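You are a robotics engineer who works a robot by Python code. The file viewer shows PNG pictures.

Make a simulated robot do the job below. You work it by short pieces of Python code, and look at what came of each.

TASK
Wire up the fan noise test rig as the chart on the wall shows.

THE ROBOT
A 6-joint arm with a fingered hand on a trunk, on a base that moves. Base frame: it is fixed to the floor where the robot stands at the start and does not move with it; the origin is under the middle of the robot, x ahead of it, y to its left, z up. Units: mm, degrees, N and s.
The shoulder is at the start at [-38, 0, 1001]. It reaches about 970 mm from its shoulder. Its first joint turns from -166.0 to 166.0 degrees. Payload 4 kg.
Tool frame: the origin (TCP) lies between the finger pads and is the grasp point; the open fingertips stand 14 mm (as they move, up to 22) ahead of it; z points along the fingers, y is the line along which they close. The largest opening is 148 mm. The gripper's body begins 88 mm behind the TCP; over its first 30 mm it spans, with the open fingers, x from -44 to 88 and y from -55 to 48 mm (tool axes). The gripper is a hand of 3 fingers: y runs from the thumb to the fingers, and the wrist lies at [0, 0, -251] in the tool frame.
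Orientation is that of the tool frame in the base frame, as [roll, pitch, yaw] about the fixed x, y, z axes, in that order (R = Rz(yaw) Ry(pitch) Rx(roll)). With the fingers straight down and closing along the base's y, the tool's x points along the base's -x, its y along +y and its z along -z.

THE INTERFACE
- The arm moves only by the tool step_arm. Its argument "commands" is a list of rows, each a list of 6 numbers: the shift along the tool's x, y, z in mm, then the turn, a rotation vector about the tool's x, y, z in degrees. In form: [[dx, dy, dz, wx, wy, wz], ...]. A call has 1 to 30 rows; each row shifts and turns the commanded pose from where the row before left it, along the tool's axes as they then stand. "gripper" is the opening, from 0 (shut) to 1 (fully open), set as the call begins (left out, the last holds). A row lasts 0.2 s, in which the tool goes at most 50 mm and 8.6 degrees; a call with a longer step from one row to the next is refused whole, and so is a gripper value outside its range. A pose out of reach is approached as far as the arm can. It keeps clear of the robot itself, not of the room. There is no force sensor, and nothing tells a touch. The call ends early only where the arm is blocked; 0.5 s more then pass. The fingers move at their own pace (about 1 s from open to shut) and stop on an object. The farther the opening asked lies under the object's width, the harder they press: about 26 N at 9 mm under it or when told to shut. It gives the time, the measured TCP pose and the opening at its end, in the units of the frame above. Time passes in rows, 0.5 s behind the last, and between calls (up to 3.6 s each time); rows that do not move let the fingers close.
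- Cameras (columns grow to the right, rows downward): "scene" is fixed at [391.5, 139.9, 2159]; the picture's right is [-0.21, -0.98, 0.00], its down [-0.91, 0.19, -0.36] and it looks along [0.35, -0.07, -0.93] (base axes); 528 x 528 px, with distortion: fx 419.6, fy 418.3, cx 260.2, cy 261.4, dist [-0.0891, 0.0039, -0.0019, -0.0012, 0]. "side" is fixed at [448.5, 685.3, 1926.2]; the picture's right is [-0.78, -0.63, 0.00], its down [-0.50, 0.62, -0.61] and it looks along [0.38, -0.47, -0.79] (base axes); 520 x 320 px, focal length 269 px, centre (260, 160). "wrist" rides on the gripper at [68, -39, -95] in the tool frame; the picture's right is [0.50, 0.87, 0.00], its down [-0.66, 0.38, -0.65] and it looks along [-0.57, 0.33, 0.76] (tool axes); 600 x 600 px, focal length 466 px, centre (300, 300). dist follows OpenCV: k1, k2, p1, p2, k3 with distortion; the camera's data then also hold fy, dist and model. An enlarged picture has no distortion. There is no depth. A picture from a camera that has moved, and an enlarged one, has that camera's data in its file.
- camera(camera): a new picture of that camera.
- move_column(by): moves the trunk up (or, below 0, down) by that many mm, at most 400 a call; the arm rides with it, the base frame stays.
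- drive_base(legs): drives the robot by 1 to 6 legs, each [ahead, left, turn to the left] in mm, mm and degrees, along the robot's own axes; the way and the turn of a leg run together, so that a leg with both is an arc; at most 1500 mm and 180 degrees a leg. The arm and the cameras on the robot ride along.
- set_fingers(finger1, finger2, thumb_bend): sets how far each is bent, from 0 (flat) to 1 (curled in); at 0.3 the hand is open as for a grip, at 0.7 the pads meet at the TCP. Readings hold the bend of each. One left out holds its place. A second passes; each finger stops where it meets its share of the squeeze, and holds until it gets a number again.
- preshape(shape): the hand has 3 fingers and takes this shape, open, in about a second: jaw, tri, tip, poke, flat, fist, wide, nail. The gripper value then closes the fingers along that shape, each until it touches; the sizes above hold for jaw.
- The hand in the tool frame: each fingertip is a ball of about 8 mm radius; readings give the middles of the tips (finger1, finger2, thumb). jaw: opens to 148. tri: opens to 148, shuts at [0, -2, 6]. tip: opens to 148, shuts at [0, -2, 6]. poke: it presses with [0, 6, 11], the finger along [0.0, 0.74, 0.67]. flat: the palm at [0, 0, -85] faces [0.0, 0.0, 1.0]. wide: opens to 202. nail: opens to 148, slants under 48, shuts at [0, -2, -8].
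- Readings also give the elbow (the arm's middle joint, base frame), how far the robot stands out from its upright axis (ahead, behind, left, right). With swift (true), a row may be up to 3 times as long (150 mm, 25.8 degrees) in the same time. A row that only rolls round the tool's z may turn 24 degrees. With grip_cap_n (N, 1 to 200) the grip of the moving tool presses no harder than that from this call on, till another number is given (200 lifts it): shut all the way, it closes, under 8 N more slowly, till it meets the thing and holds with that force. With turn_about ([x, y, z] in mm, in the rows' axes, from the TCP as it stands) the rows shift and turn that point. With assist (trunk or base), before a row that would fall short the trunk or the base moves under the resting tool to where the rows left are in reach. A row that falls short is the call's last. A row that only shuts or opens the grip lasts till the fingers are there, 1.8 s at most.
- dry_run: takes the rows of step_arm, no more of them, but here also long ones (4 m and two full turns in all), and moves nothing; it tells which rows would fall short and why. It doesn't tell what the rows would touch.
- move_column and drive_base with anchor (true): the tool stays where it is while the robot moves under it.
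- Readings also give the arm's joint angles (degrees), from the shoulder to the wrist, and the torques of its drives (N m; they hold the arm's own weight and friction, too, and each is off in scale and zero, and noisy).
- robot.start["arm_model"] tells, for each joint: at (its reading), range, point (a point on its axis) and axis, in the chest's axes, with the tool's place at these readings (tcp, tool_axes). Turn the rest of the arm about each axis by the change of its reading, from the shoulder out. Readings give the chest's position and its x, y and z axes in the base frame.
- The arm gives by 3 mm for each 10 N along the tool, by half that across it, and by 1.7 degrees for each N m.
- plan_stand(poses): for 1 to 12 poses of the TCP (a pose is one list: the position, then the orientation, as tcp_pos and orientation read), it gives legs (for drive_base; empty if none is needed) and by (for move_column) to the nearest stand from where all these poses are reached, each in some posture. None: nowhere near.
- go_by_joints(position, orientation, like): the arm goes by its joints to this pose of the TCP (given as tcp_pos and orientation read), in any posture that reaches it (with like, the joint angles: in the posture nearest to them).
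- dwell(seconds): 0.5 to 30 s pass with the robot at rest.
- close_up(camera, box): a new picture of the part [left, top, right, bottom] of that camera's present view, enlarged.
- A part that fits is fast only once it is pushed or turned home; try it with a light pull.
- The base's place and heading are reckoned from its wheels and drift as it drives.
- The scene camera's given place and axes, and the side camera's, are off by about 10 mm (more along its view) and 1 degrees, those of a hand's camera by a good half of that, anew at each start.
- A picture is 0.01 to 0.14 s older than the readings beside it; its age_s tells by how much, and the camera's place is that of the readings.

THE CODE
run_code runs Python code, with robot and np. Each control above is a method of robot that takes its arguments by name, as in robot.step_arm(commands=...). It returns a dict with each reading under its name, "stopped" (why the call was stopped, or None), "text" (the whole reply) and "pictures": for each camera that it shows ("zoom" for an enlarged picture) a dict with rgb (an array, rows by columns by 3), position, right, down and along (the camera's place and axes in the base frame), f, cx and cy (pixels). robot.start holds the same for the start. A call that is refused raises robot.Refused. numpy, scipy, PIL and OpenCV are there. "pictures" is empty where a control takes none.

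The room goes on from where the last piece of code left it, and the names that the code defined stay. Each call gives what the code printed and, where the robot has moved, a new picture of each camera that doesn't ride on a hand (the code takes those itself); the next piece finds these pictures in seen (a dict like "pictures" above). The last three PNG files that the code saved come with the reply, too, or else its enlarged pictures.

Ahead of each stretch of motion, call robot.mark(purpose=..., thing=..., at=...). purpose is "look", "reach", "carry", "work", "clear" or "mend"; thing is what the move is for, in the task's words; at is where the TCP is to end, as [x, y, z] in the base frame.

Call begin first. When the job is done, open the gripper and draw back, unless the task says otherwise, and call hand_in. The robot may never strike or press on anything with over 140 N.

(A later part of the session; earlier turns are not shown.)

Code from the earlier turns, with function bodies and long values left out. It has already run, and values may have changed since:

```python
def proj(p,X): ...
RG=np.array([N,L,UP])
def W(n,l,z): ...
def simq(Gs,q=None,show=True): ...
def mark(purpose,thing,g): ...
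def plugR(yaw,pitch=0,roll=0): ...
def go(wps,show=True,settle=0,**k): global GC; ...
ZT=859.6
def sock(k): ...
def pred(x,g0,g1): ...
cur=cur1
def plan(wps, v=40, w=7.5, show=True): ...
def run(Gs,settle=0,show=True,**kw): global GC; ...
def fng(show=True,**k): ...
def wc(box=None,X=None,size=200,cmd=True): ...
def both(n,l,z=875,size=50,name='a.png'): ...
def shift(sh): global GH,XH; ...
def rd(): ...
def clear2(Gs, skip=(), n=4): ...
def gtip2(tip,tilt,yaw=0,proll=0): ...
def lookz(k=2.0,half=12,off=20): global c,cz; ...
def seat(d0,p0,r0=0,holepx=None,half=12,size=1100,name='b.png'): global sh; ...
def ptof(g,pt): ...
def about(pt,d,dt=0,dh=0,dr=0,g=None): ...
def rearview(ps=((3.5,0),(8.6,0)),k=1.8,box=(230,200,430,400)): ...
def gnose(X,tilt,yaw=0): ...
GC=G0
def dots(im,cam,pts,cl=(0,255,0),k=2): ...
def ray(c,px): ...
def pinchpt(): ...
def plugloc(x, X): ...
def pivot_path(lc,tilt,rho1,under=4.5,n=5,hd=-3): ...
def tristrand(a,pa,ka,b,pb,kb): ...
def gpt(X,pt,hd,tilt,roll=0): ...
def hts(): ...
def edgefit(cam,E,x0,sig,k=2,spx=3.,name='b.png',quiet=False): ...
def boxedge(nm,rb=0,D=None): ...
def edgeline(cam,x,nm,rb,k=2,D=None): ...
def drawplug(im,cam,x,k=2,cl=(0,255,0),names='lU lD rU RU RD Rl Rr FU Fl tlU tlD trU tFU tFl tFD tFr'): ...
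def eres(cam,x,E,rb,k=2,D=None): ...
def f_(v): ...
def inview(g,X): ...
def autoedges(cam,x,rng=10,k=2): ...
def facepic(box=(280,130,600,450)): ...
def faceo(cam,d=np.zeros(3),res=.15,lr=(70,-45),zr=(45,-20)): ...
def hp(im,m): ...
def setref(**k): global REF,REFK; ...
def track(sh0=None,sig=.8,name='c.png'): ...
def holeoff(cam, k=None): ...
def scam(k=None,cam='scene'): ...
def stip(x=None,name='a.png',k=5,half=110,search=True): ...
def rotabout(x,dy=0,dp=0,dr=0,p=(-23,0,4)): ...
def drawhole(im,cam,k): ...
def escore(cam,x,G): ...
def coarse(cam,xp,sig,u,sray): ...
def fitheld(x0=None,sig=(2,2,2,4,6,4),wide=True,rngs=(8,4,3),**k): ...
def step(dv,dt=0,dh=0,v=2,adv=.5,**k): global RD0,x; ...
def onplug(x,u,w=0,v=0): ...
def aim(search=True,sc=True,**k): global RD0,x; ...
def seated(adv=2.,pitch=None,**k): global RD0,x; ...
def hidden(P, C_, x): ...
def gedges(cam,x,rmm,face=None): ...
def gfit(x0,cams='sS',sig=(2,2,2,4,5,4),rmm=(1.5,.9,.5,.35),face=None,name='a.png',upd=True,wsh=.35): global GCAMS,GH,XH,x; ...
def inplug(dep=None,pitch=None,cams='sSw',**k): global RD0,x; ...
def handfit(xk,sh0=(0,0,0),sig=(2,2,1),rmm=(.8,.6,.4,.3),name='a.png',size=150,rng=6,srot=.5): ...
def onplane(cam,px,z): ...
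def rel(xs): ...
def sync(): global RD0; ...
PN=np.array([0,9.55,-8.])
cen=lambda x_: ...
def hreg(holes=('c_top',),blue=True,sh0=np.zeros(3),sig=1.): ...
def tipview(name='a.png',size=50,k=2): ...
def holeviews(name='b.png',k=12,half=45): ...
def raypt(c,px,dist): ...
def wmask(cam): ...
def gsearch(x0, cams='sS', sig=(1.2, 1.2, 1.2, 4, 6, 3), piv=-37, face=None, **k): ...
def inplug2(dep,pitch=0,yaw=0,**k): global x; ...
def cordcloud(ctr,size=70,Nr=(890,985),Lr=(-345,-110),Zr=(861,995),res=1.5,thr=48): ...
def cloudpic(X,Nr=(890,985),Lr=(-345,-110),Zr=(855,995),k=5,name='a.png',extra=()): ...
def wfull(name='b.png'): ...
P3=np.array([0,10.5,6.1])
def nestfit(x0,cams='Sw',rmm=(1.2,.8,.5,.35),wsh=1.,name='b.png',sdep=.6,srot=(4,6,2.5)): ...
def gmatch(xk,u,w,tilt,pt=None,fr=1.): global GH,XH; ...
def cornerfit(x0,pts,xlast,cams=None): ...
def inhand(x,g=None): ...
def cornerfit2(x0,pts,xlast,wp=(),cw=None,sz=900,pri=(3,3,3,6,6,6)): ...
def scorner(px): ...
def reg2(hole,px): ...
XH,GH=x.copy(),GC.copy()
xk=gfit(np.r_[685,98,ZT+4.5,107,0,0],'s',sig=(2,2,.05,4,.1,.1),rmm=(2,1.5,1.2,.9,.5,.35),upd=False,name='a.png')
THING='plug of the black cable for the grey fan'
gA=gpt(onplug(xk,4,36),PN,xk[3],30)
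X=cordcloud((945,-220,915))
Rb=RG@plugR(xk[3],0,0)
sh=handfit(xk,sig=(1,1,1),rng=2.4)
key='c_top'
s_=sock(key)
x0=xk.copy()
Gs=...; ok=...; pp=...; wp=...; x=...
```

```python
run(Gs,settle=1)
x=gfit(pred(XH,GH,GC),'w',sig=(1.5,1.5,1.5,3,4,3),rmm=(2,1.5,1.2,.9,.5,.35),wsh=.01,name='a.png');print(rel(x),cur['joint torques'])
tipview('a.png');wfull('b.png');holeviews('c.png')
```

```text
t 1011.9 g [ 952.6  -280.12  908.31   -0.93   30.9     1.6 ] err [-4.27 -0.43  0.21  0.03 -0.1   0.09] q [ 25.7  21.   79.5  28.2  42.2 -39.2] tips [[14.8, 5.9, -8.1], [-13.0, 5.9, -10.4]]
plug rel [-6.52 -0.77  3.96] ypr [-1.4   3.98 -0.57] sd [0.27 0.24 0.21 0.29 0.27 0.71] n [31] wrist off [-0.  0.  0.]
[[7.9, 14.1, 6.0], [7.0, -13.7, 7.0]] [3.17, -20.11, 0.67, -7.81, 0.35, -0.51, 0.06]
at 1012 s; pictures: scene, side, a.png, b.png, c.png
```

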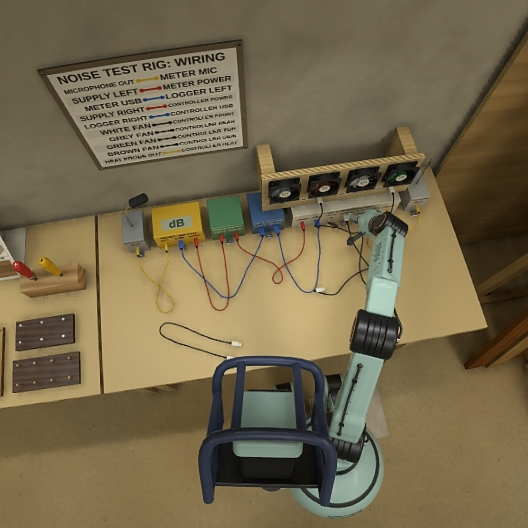

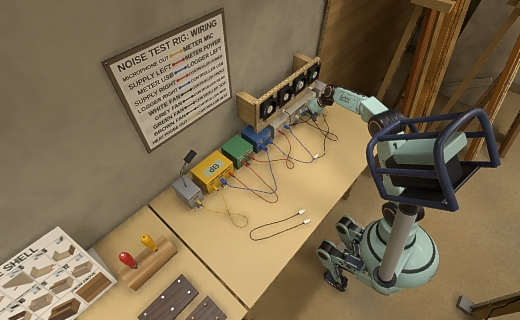

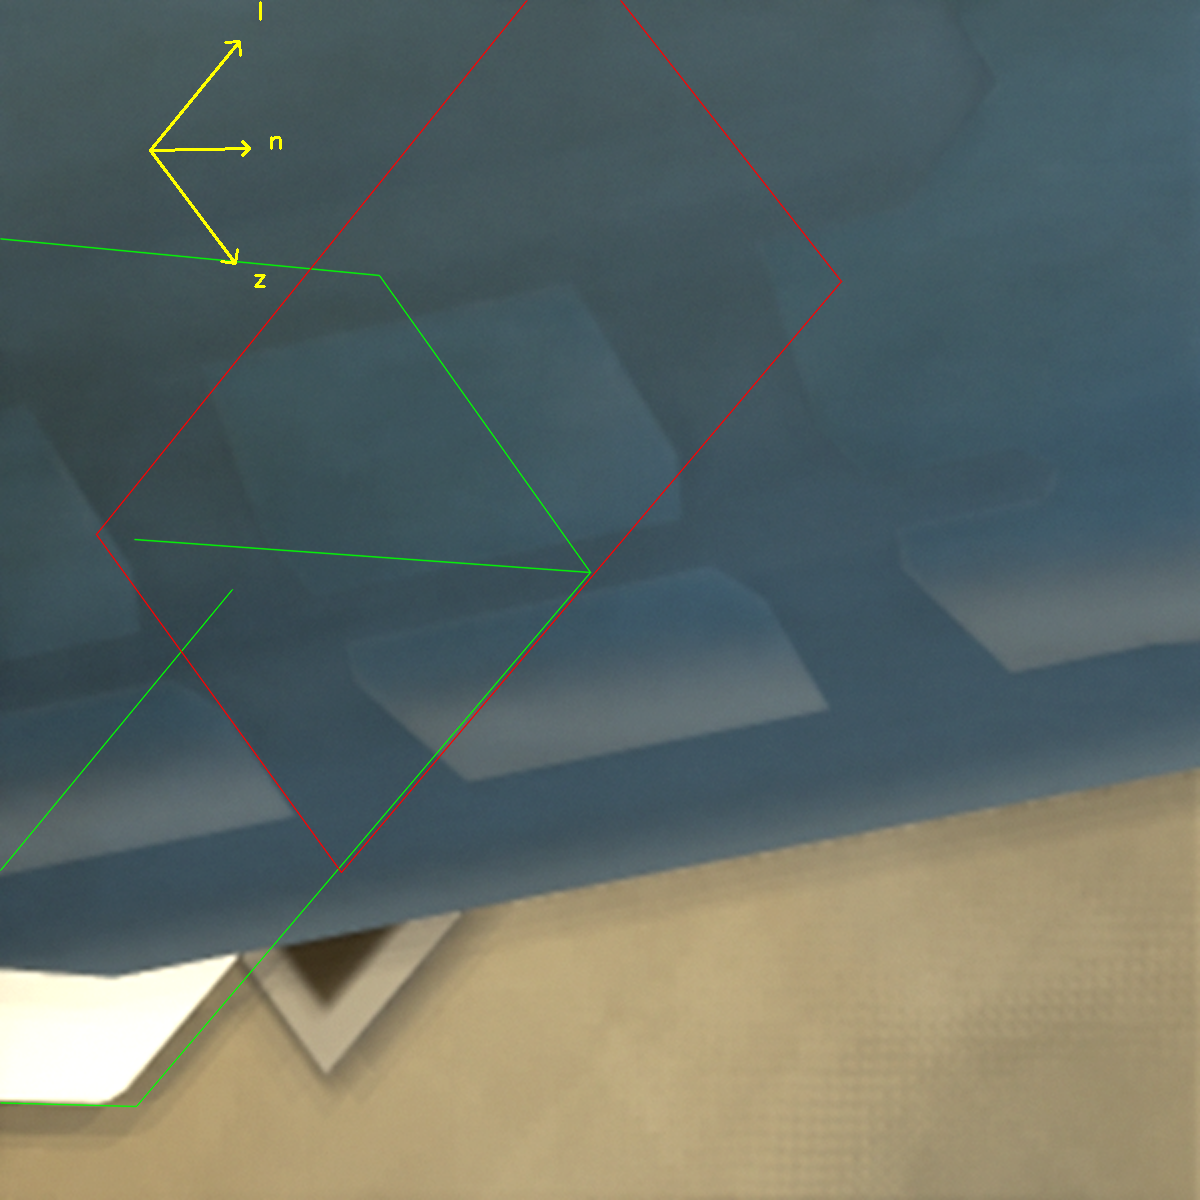

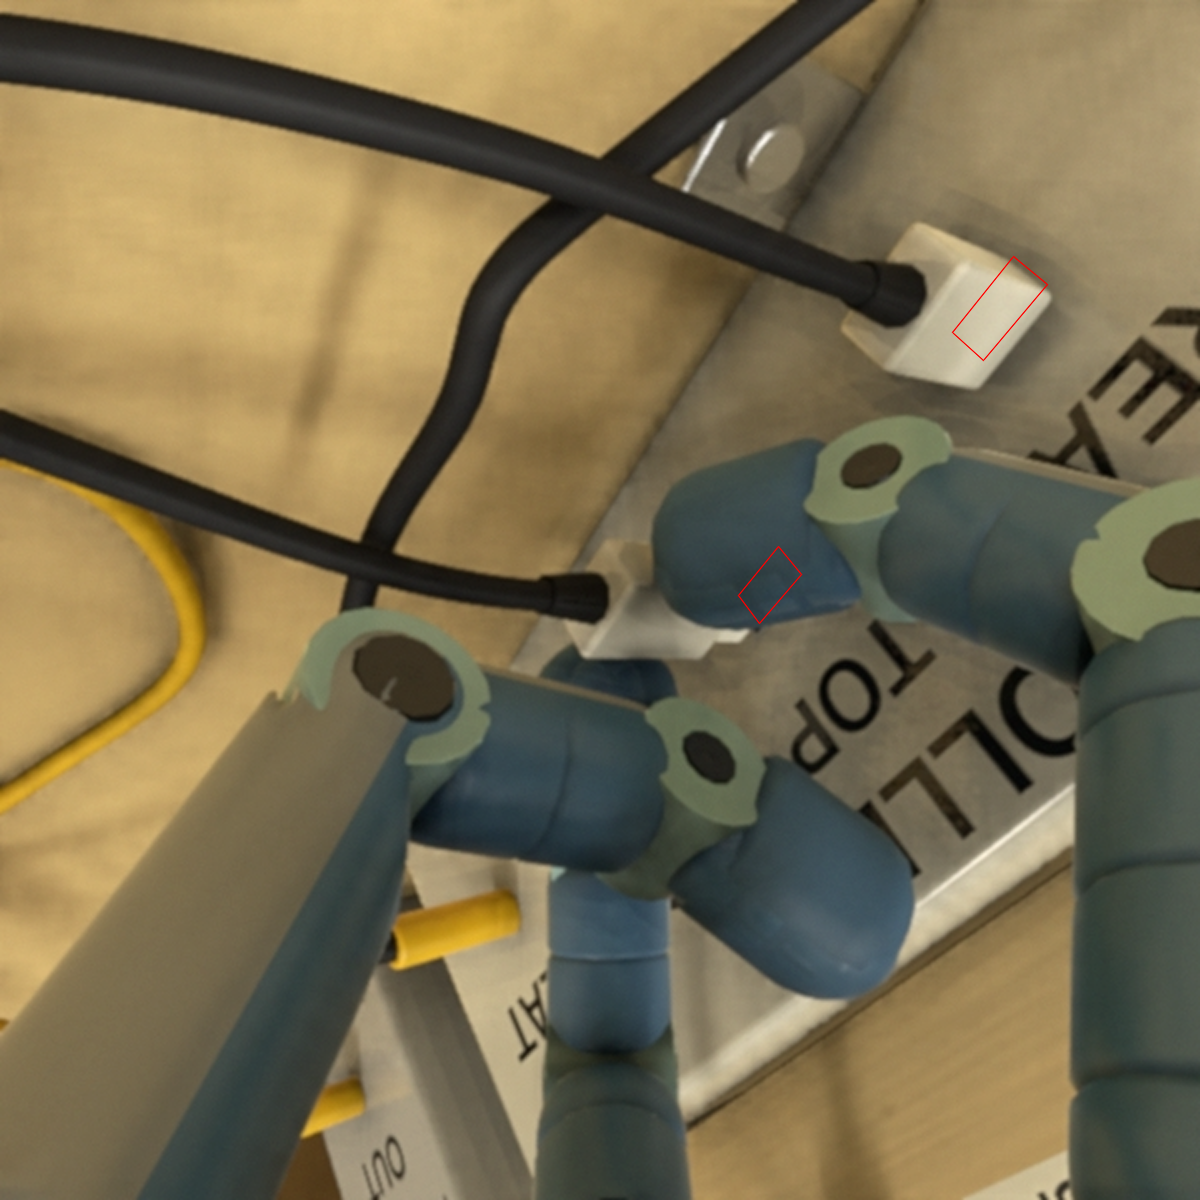

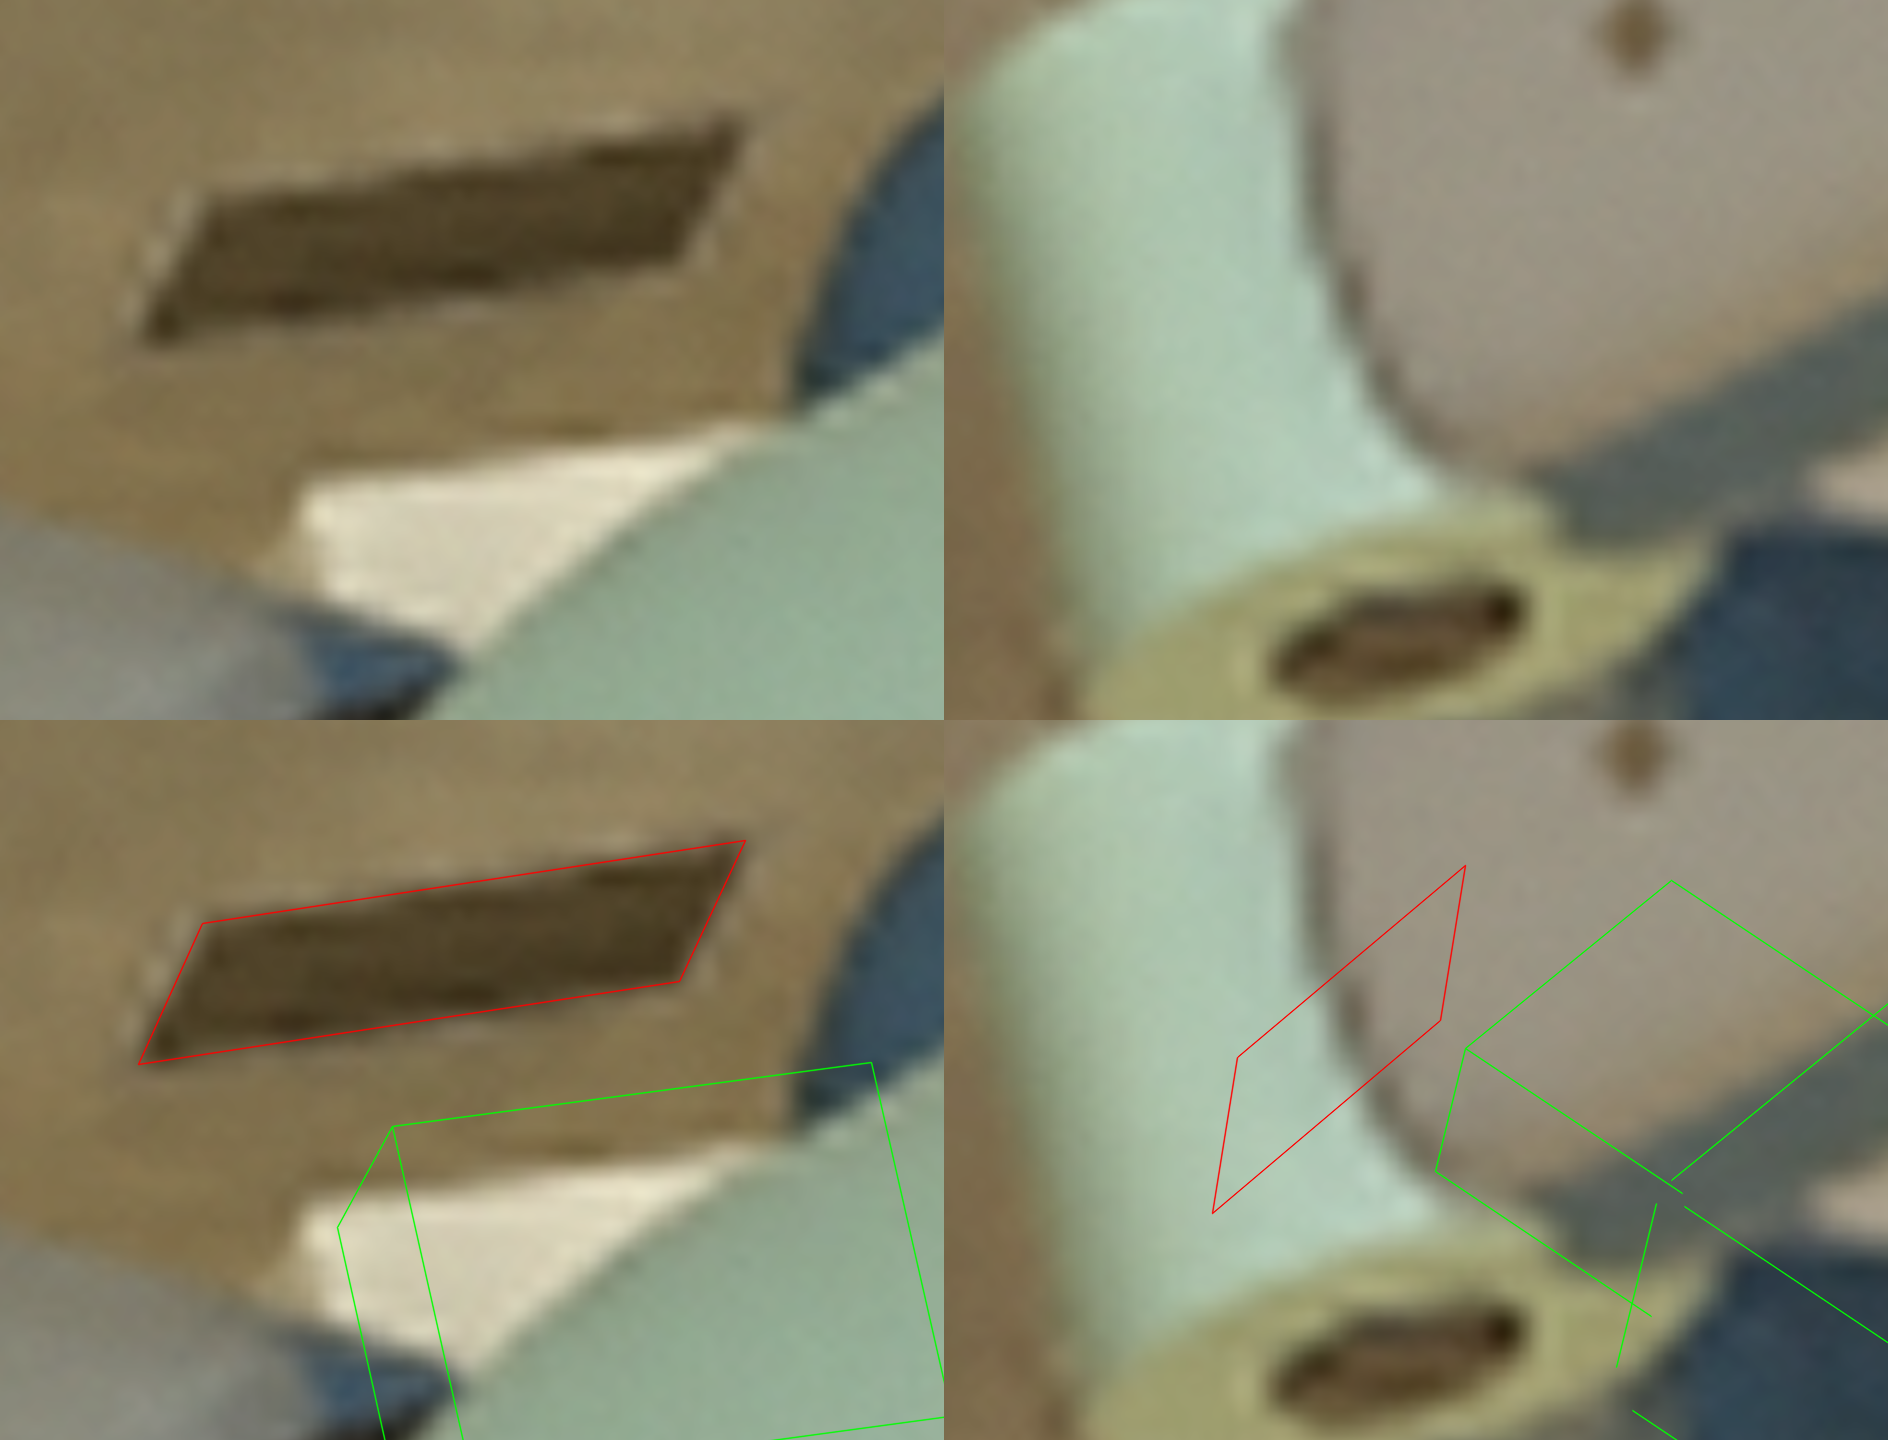

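```python
def reg3(wpx,spx,k=2):
    c=wc(X=W(*(s_+[0,-3,1.5])),size=50);X=s_+[0,-5.5,3];p0=proj(c,W(*X));Jw=np.array([proj(c,W(*(X+d)))-p0 for d in np.eye(3)]).T;sc=np.linalg.norm(Jw[:,1]);dw=((np.array(wpx)-(k-1)/2)/k-p0)/sc
    J,d=scorner(spx);A_=np.vstack([-Jw/sc*2,J]);b_=np.r_[dw*2,d];o=np.linalg.lstsq(A_,b_,rcond=None)[0];print('reg3',o,(A_@o-b_).round(2),'tip',pred(XH,GH,GC)[:3]+o-s_);return o
sh=reg3((327,1010),(300,478));shift(sh);RD0=rd()
g=gtip2(s_+[-1.2,0,.4],29.5,0,0);print(g,clear2([g])[:2])
go([g],cmd=True,v=4,w=2,settle=1)
x=gfit(pred(XH,GH,GC),'w',sig=(1,1,1,2,3,2),name='c.png')
tipview();holeviews('b.png')
```

```text
reg3 [-0.91  1.98 -0.65] [ 0.01 -0.01 -0.04 -0.01] tip [-7.43  1.2   3.31]
[ 962.33 -279.49  905.08    0.42   29.5     2.09] [(5.1, 'c_side', 'f2dip'), (6.8, 'c_rear', 'f1dip')]
t 1012.7 g [ 960.74 -280.49  904.24    0.57   29.3     1.9 ] err [-1.59 -1.   -0.84  0.15 -0.2  -0.19] q [ 25.7  23.1  75.8  27.   45.6 -39.1] tips [[14.8, 5.9, -8.1], [-13.0, 5.9, -10.4]]
plug rel [-1.26  0.03  0.35] ypr [-0.04  2.22  0.14] sd [0.4  0.39 0.38 0.27 0.26 0.64] n [32] wrist off [-0.01  0.01  0.  ]
at 1013 s; pictures: scene, side, c.png, a.png, b.png
```

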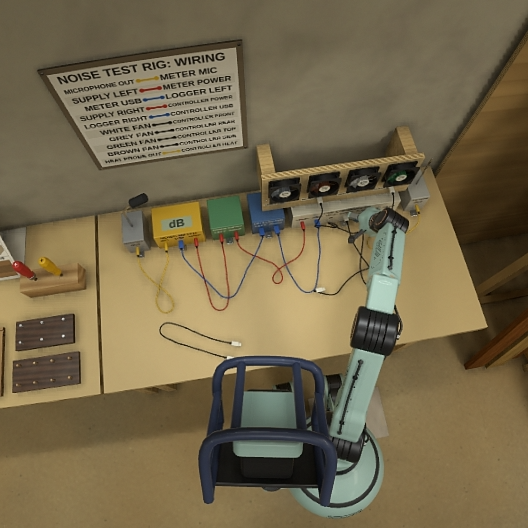

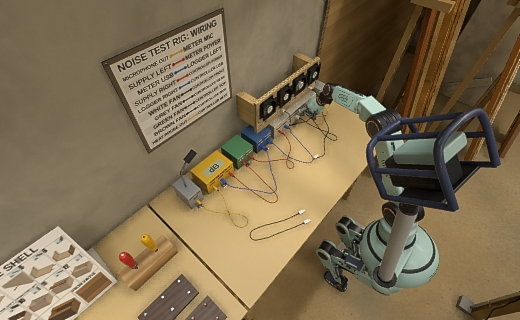

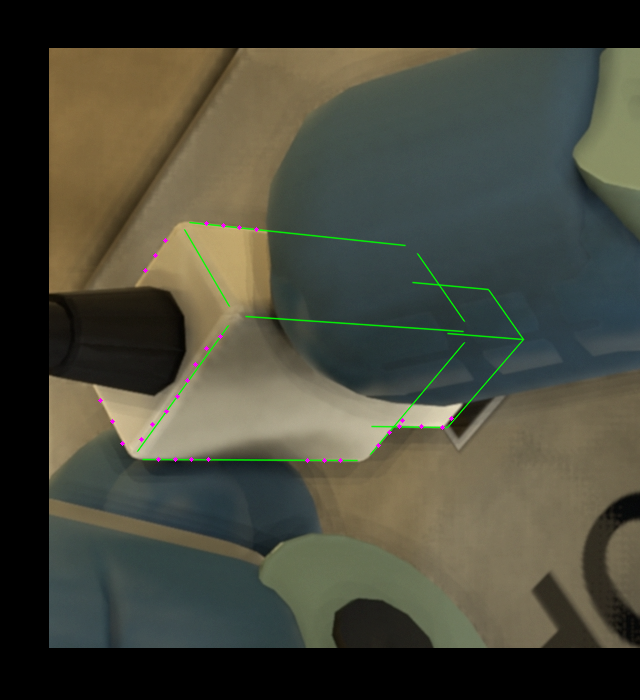

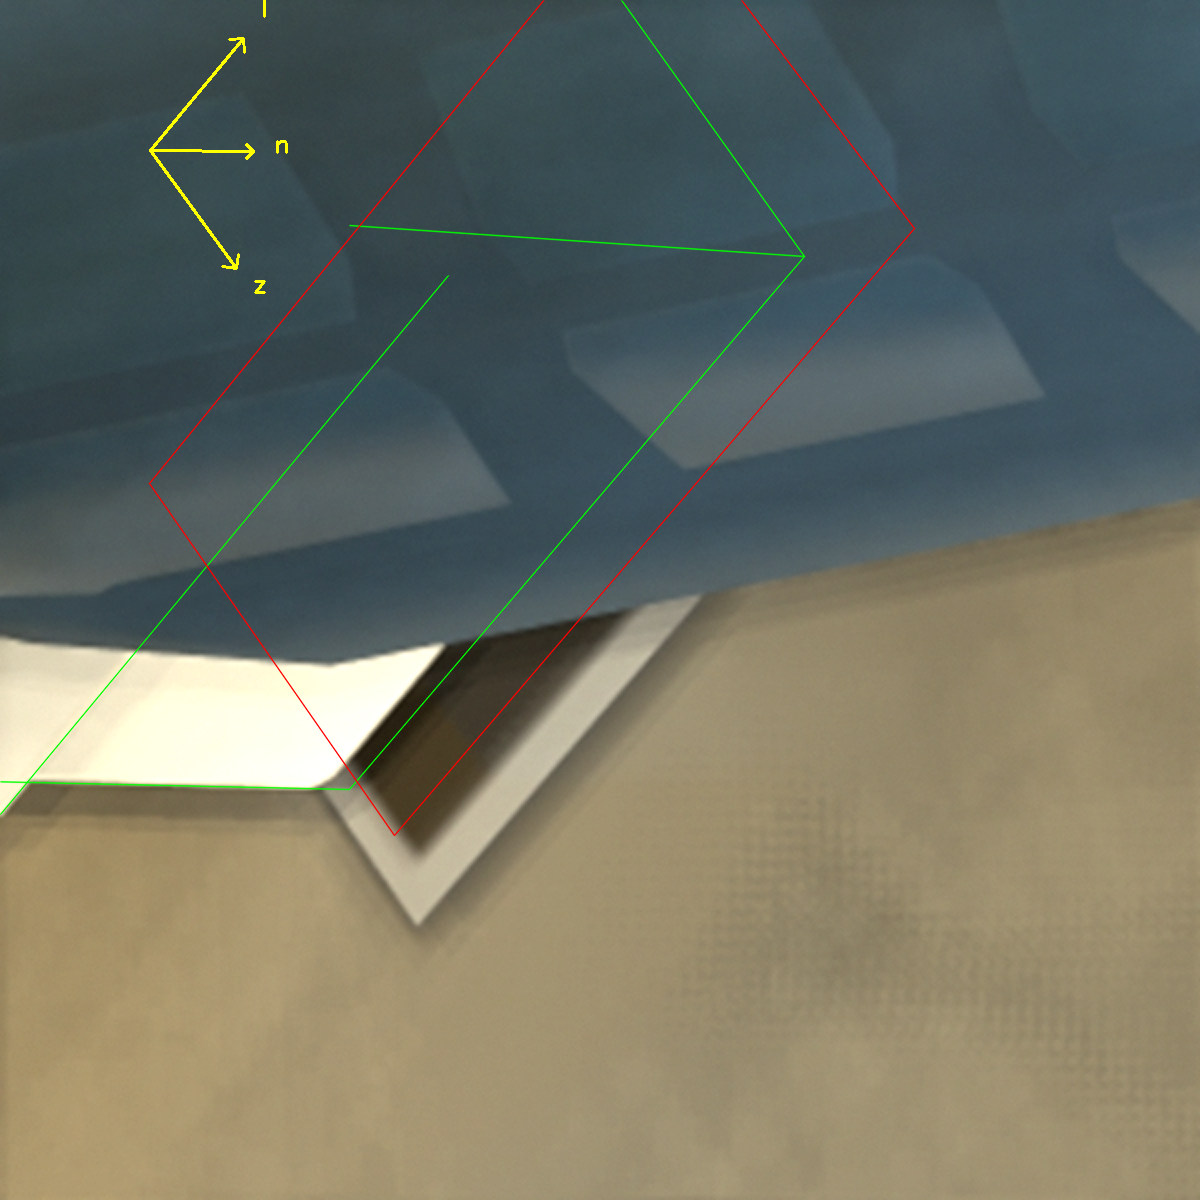

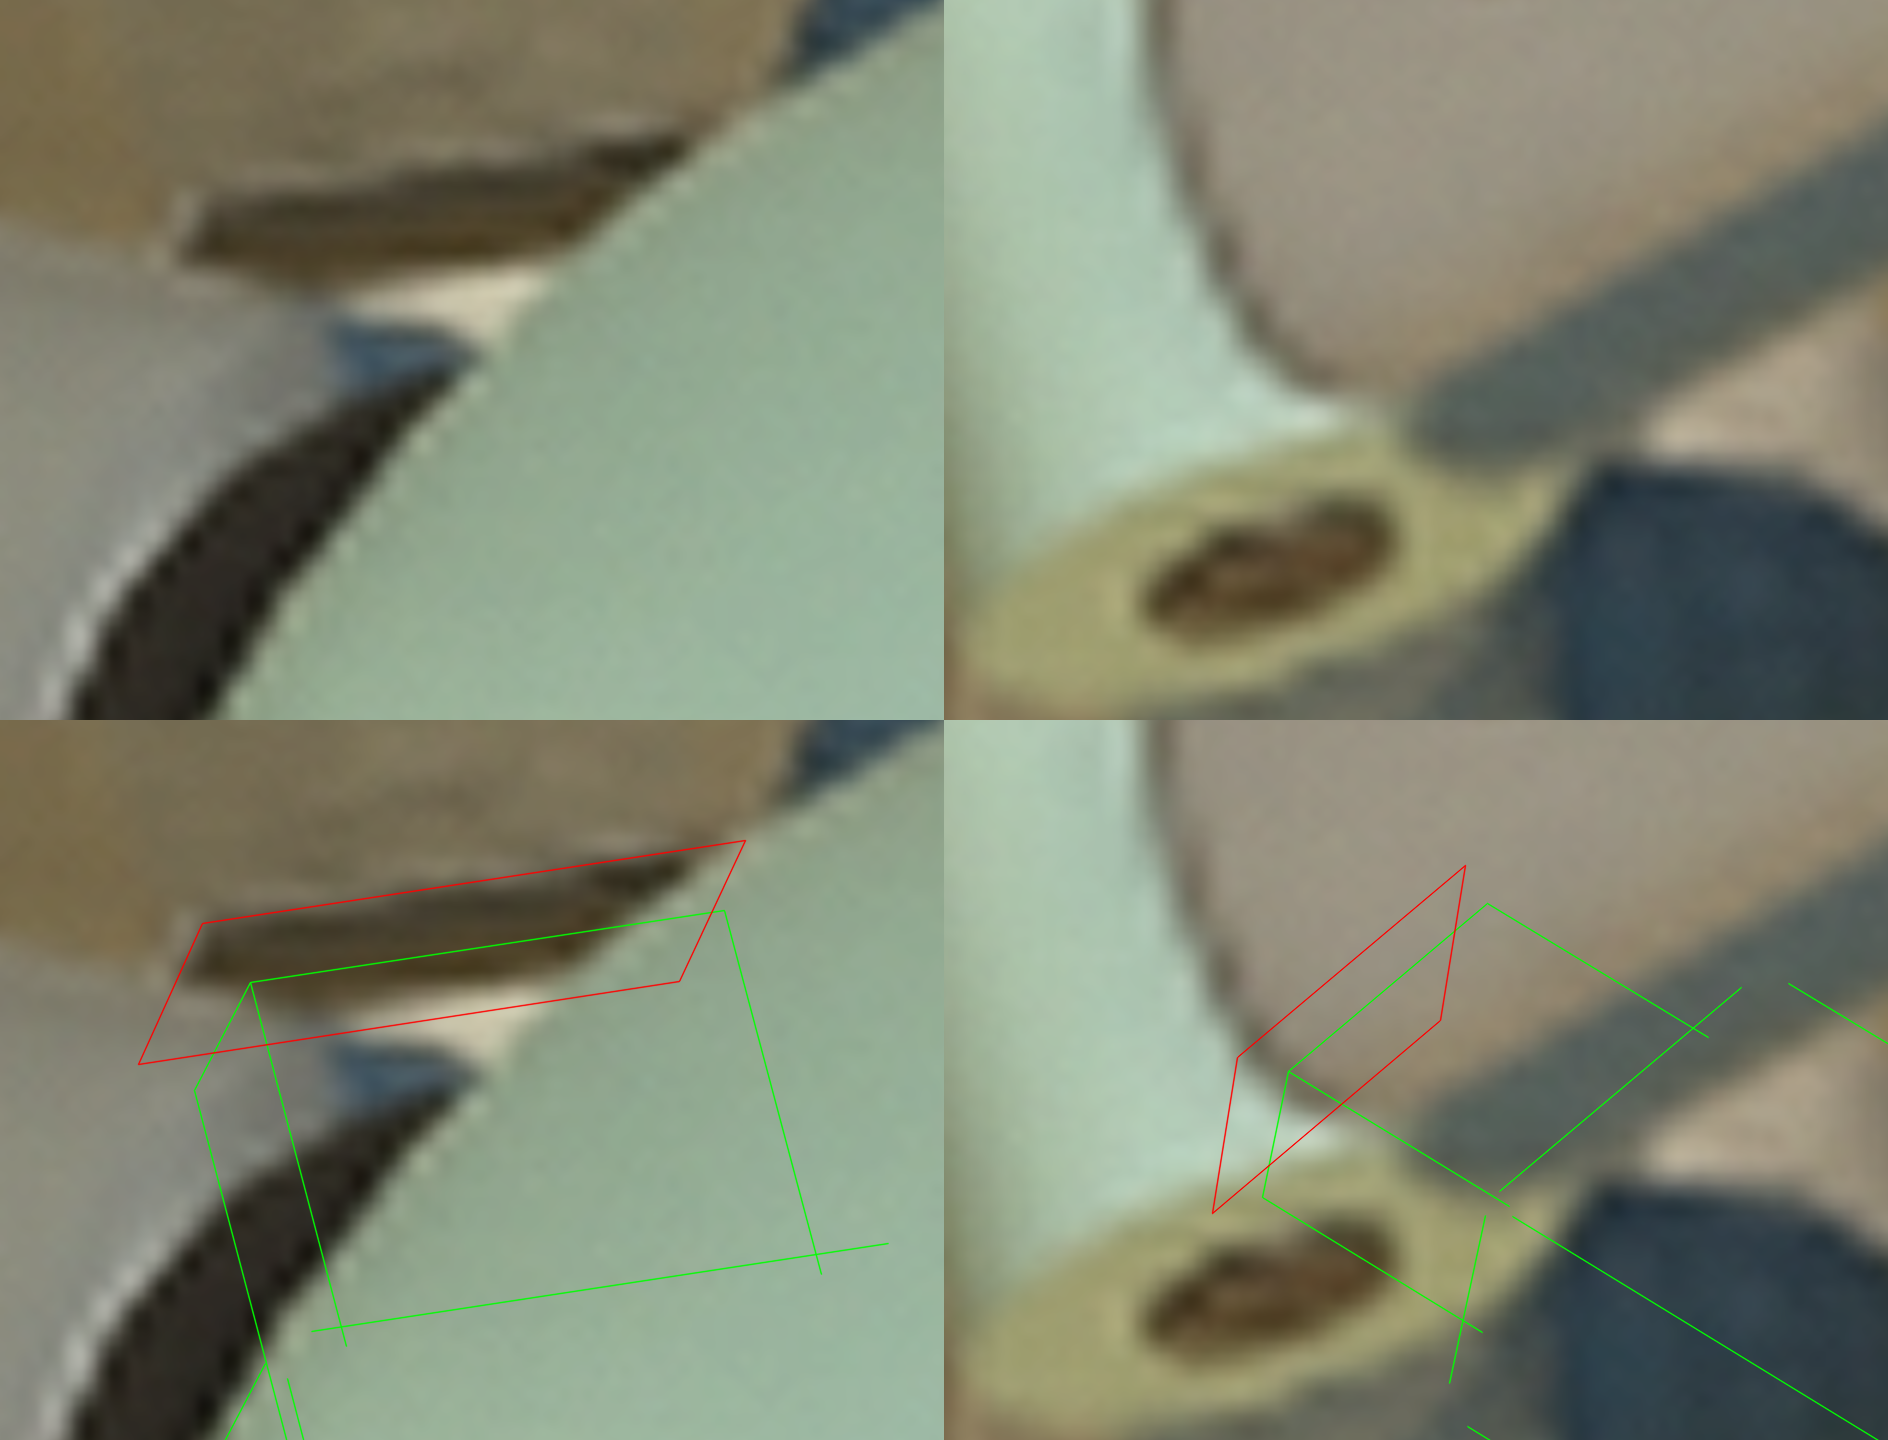

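```python
shift(np.array([-.6,.25,-.1]));G0=GC.copy()
run([G0+[.8,-.2,-.25,0,0,0],G0+[2,-.2,-.25,0,0,0],G0+[3.2,-.2,-.25,0,0,0],G0+[4.4,-.1,-.25,0,0,0],G0+[5.8,0,-.25,0,0,0]],settle=1)
xp=pred(XH,GH,GC);xp[0]-=1.8
x=gfit(xp,'w',sig=(1,1,1,2,3,2),name='c.png',upd=False)
tipview();print(pred(XH,GH,GC)[:3]-s_,cur['joint torques'])
```

```text
t 1014.2 g [ 966.54 -280.68  904.75    0.57   29.4     1.9 ] err [-0.99 -1.44  0.01  0.15 -0.1  -0.19] q [ 25.5  23.9  74.5  26.7  45.9 -38.5] tips [[14.3, 4.7, -9.1], [-12.4, 4.3, -9.6]]
plug rel [2.13 0.15 0.19] ypr [-0.72  3.66  1.29] sd [0.4  0.38 0.37 0.28 0.24 0.73] n [32] wrist off [ 0.    0.01 -0.02]
[3.94 0.28 0.  ] [3.39, -20.42, 0.72, -7.96, 0.48, -0.72, 0.13]
at 1014 s; pictures: scene, side, c.png, a.png
```

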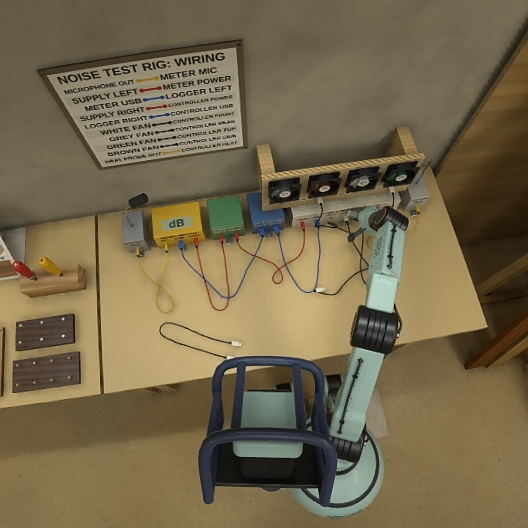

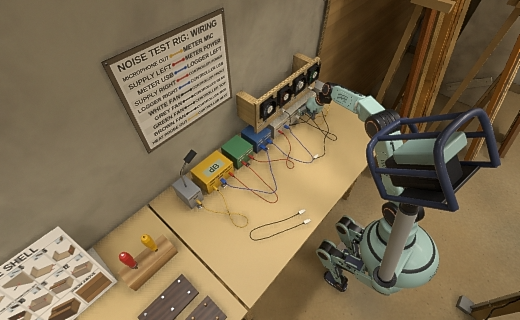

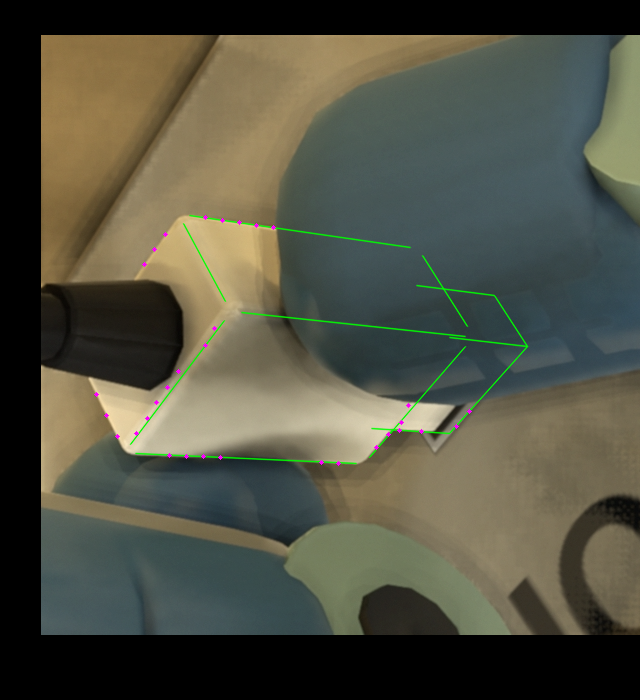

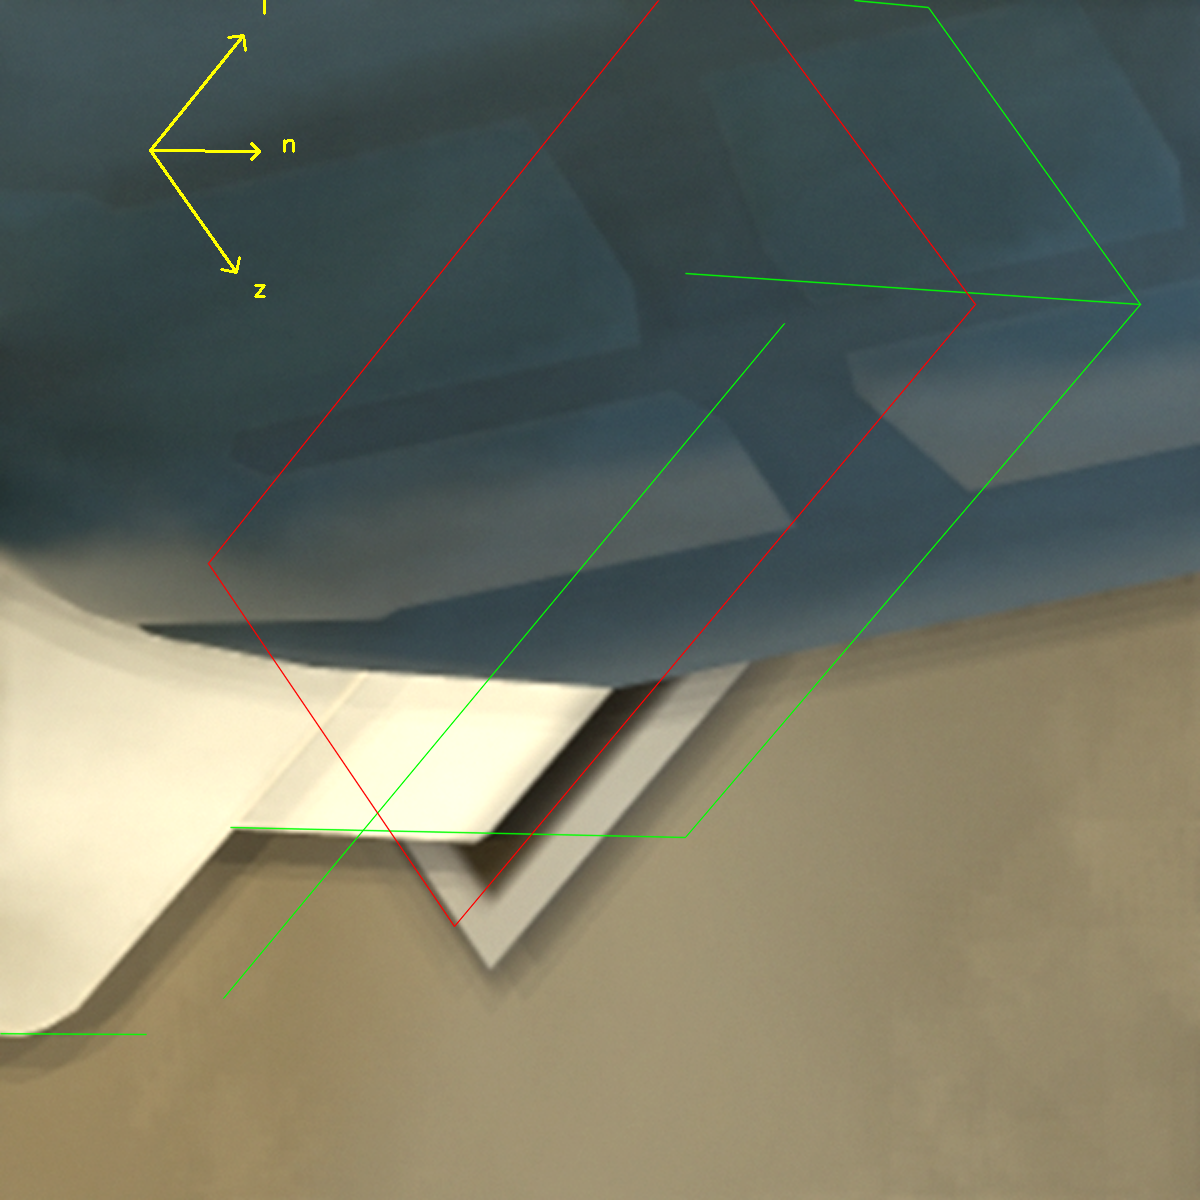

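```python
d=s_+[1.3,-.1,0]-x[:3];XH,GH=x.copy(),GC.copy();shift(d);RD0=rd();pp=pinchpt()
Gs=np.array([about(pp,np.array(d_,float),dt=t_) for d_,t_ in (((-.8,0,.8),0),((-5,0,12),1),((-14,0,26),6),((-22,0,32),11),((-24,0,33),13))])
mark('clear',THING,Gs[-1]);print(clear2(Gs[1:]))
run(Gs,gripper=.16,grip_cap_n=18,settle=1)
fng(a=.63,b=.63,t=1)
wfull('c.png')
xk,sh=nestfit(np.r_[s_+[1.2,0,0],0,1,0],rmm=(1.8,1.2,.8,.5,.35));both(*(s_+[-25,10,-10]),40,'a.png')
```

```text
[(10.2, 'device', 'f2dip'), (10.3, 'device', 'f1dip'), (11.2, 'device', 'thtip'), (13.8, 'c_side', 'f2dip')]
t 1015.7 g [ 941.22 -282.18  939.46    0.57   42.4     2.1 ] err [-1.33 -2.66  1.19  0.15 -0.1   0.01] q [ 29.   14.7  90.3  49.9  34.2 -61.1] tips [[17.2, 10.1, -9.0], [-17.3, 9.8, -7.7]]
t 1017.0 bend [0.7, 0.7, 0.93] [[11.4, 6.2, -1.2], [-10.8, 6.9, -0.9], [0.0, 17.5, -29.7]] w 16.5
nest [ 0.8  -0.28  0.25] [-2.91  0.96  1.52] hand shift [0.32 0.08 0.56]
at 1017 s; pictures: scene, side, c.png, b.png, a.png
```

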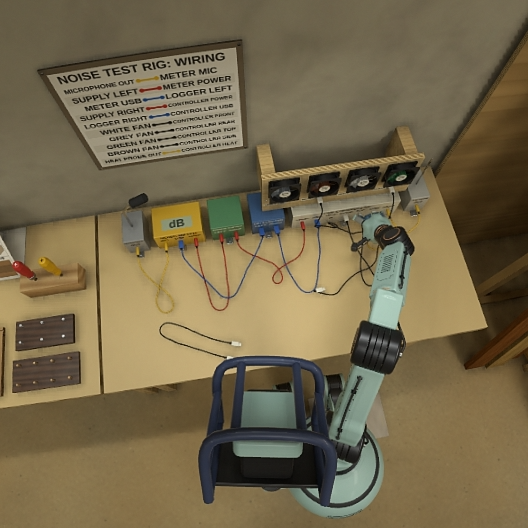

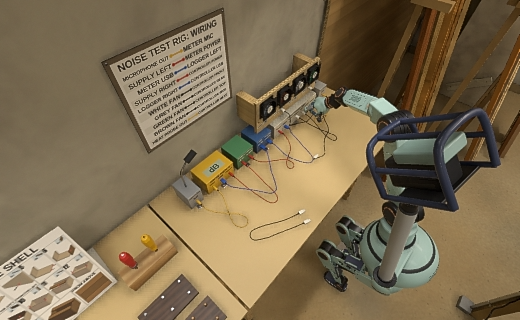

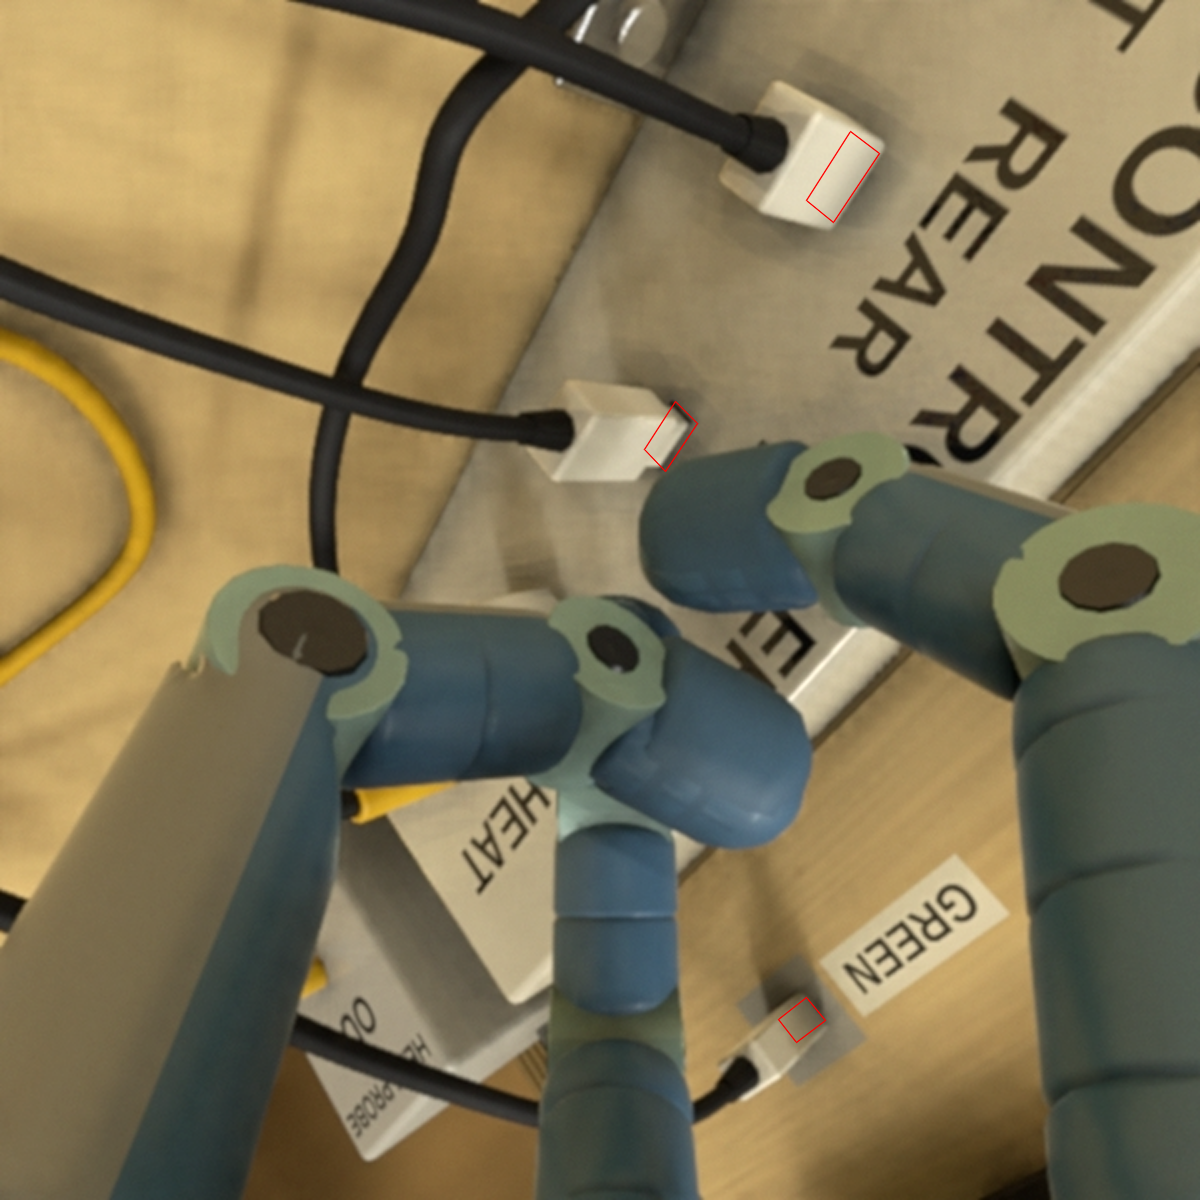

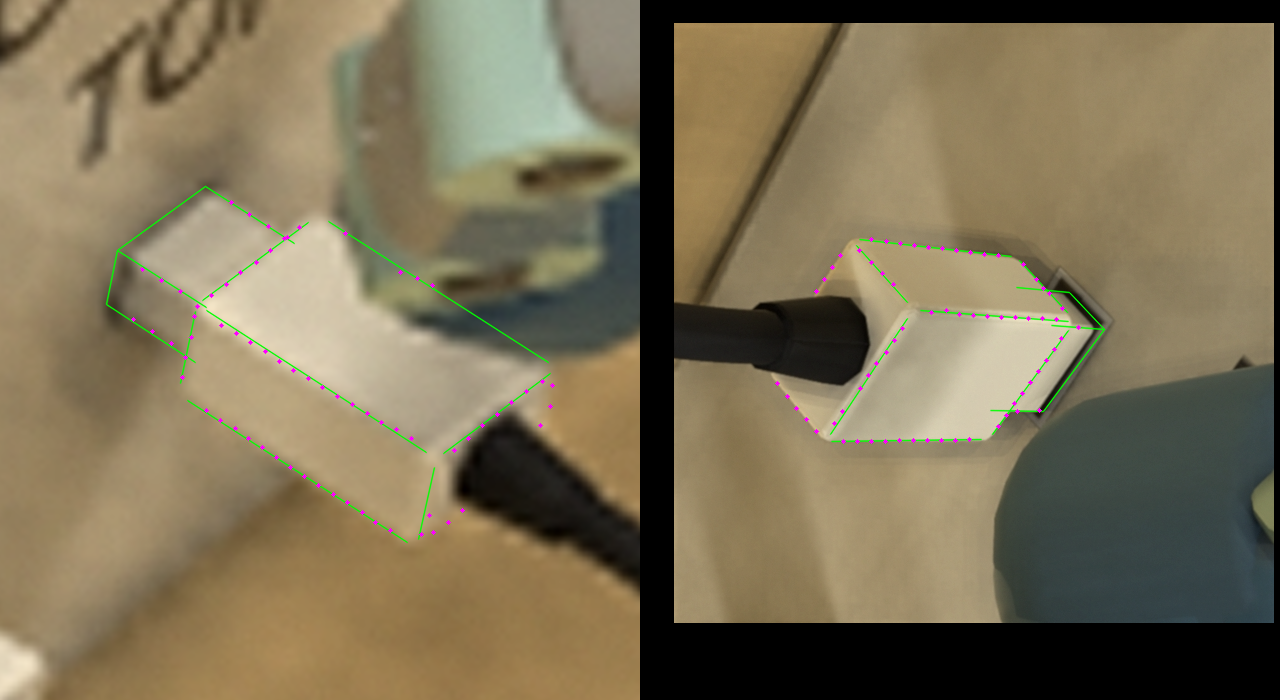

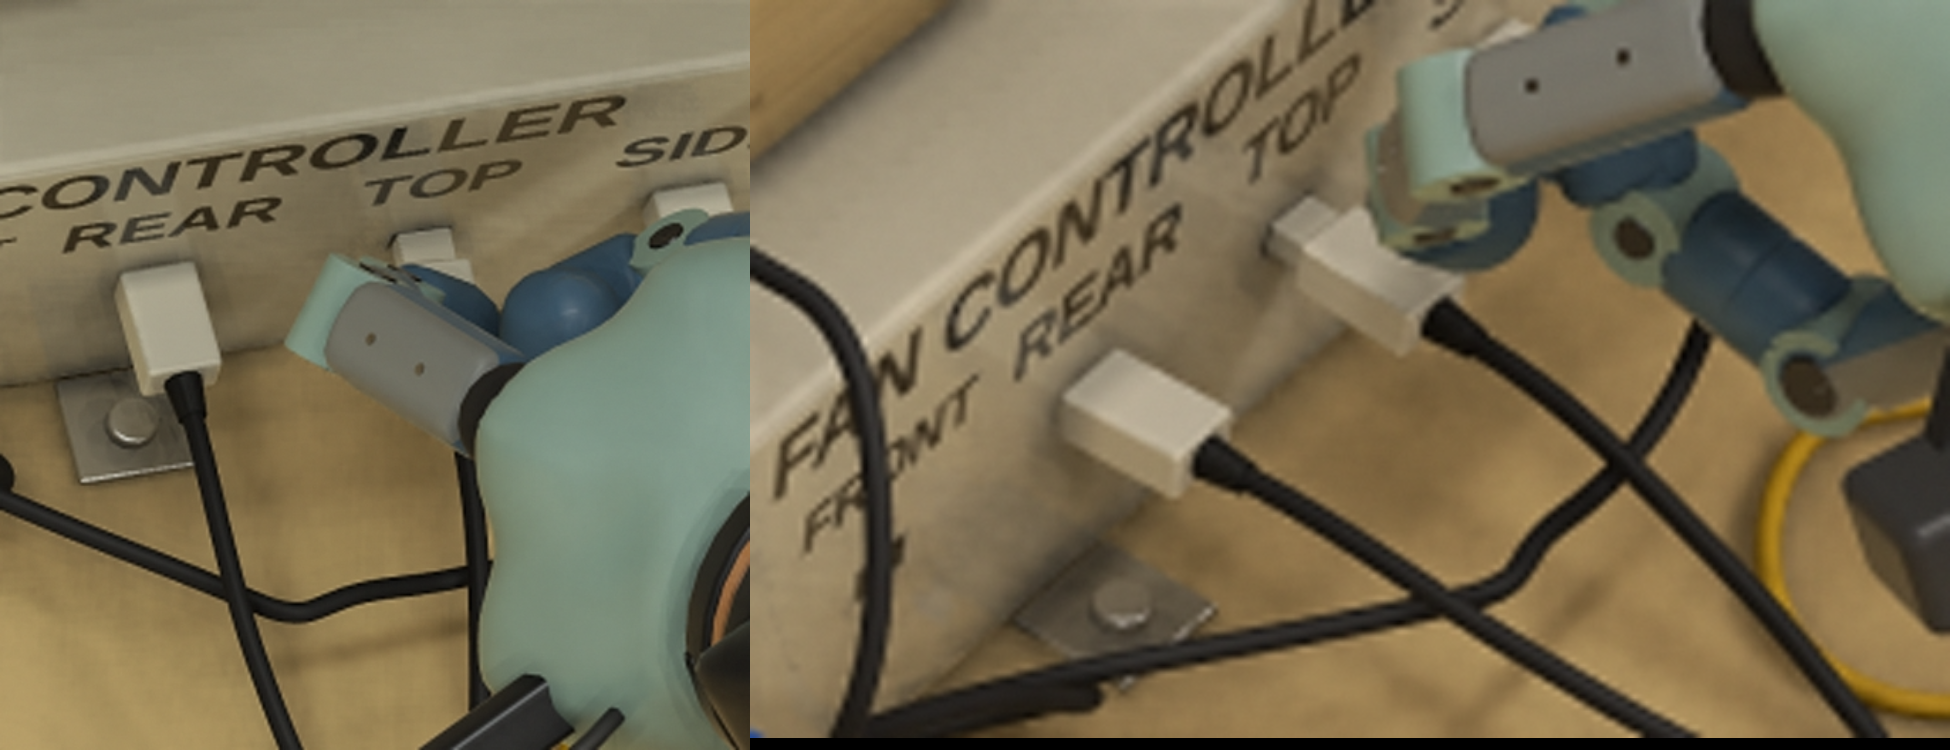

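```python
shift(sh*.8);RD0=rd()
gF=gmatch(xk,-6.8,4.2,44,fr=.7);print(gF,clear2([gF])[:3]);mark('reach',THING,gF+[2,0,0,0,0,0])
go([gF+[0,0,14,0,0,0],gF],cmd=True,v=6,settle=1);print(cur['bend'],cur['fingertips'])
x,sh=nestfit(xk,'sSw',rmm=(1.8,1.4,1,.7,.5,.35),name='b.png',wsh=.9,sdep=.4,srot=(4,4,3));print(plugloc(x,ptof(GC,P3)+sh)+[30,0,0])
```

```text
[ 936.32 -276.87  911.4    -2.89   44.      1.06] [(22.5, 'c_rear', 'f1dip'), (25.9, 'c_side', 'f2dip'), (34.3, 'device', 'f1tip')]
t 1018.7 g [ 935.   -278.92  910.56   -3.03   43.6     1.2 ] err [-1.32 -2.05 -0.83 -0.14 -0.4   0.14] q [ 27.4  14.2  96.6  56.5  26.2 -66.4] tips [[18.0, 11.3, 6.1], [-18.7, 9.9, 5.8]]
[0.63, 0.63, 1.0] [[18.0, 11.3, 6.1], [-18.7, 9.9, 5.8], [0.3, 28.0, -38.0]]
nest [ 0.96 -0.34  0.2 ] [-2.77  1.38  0.94] hand shift [-0.27 -0.3  -0.49]
[-7.2  -0.22  4.05]
at 1019 s; pictures: scene, side, b.png
```

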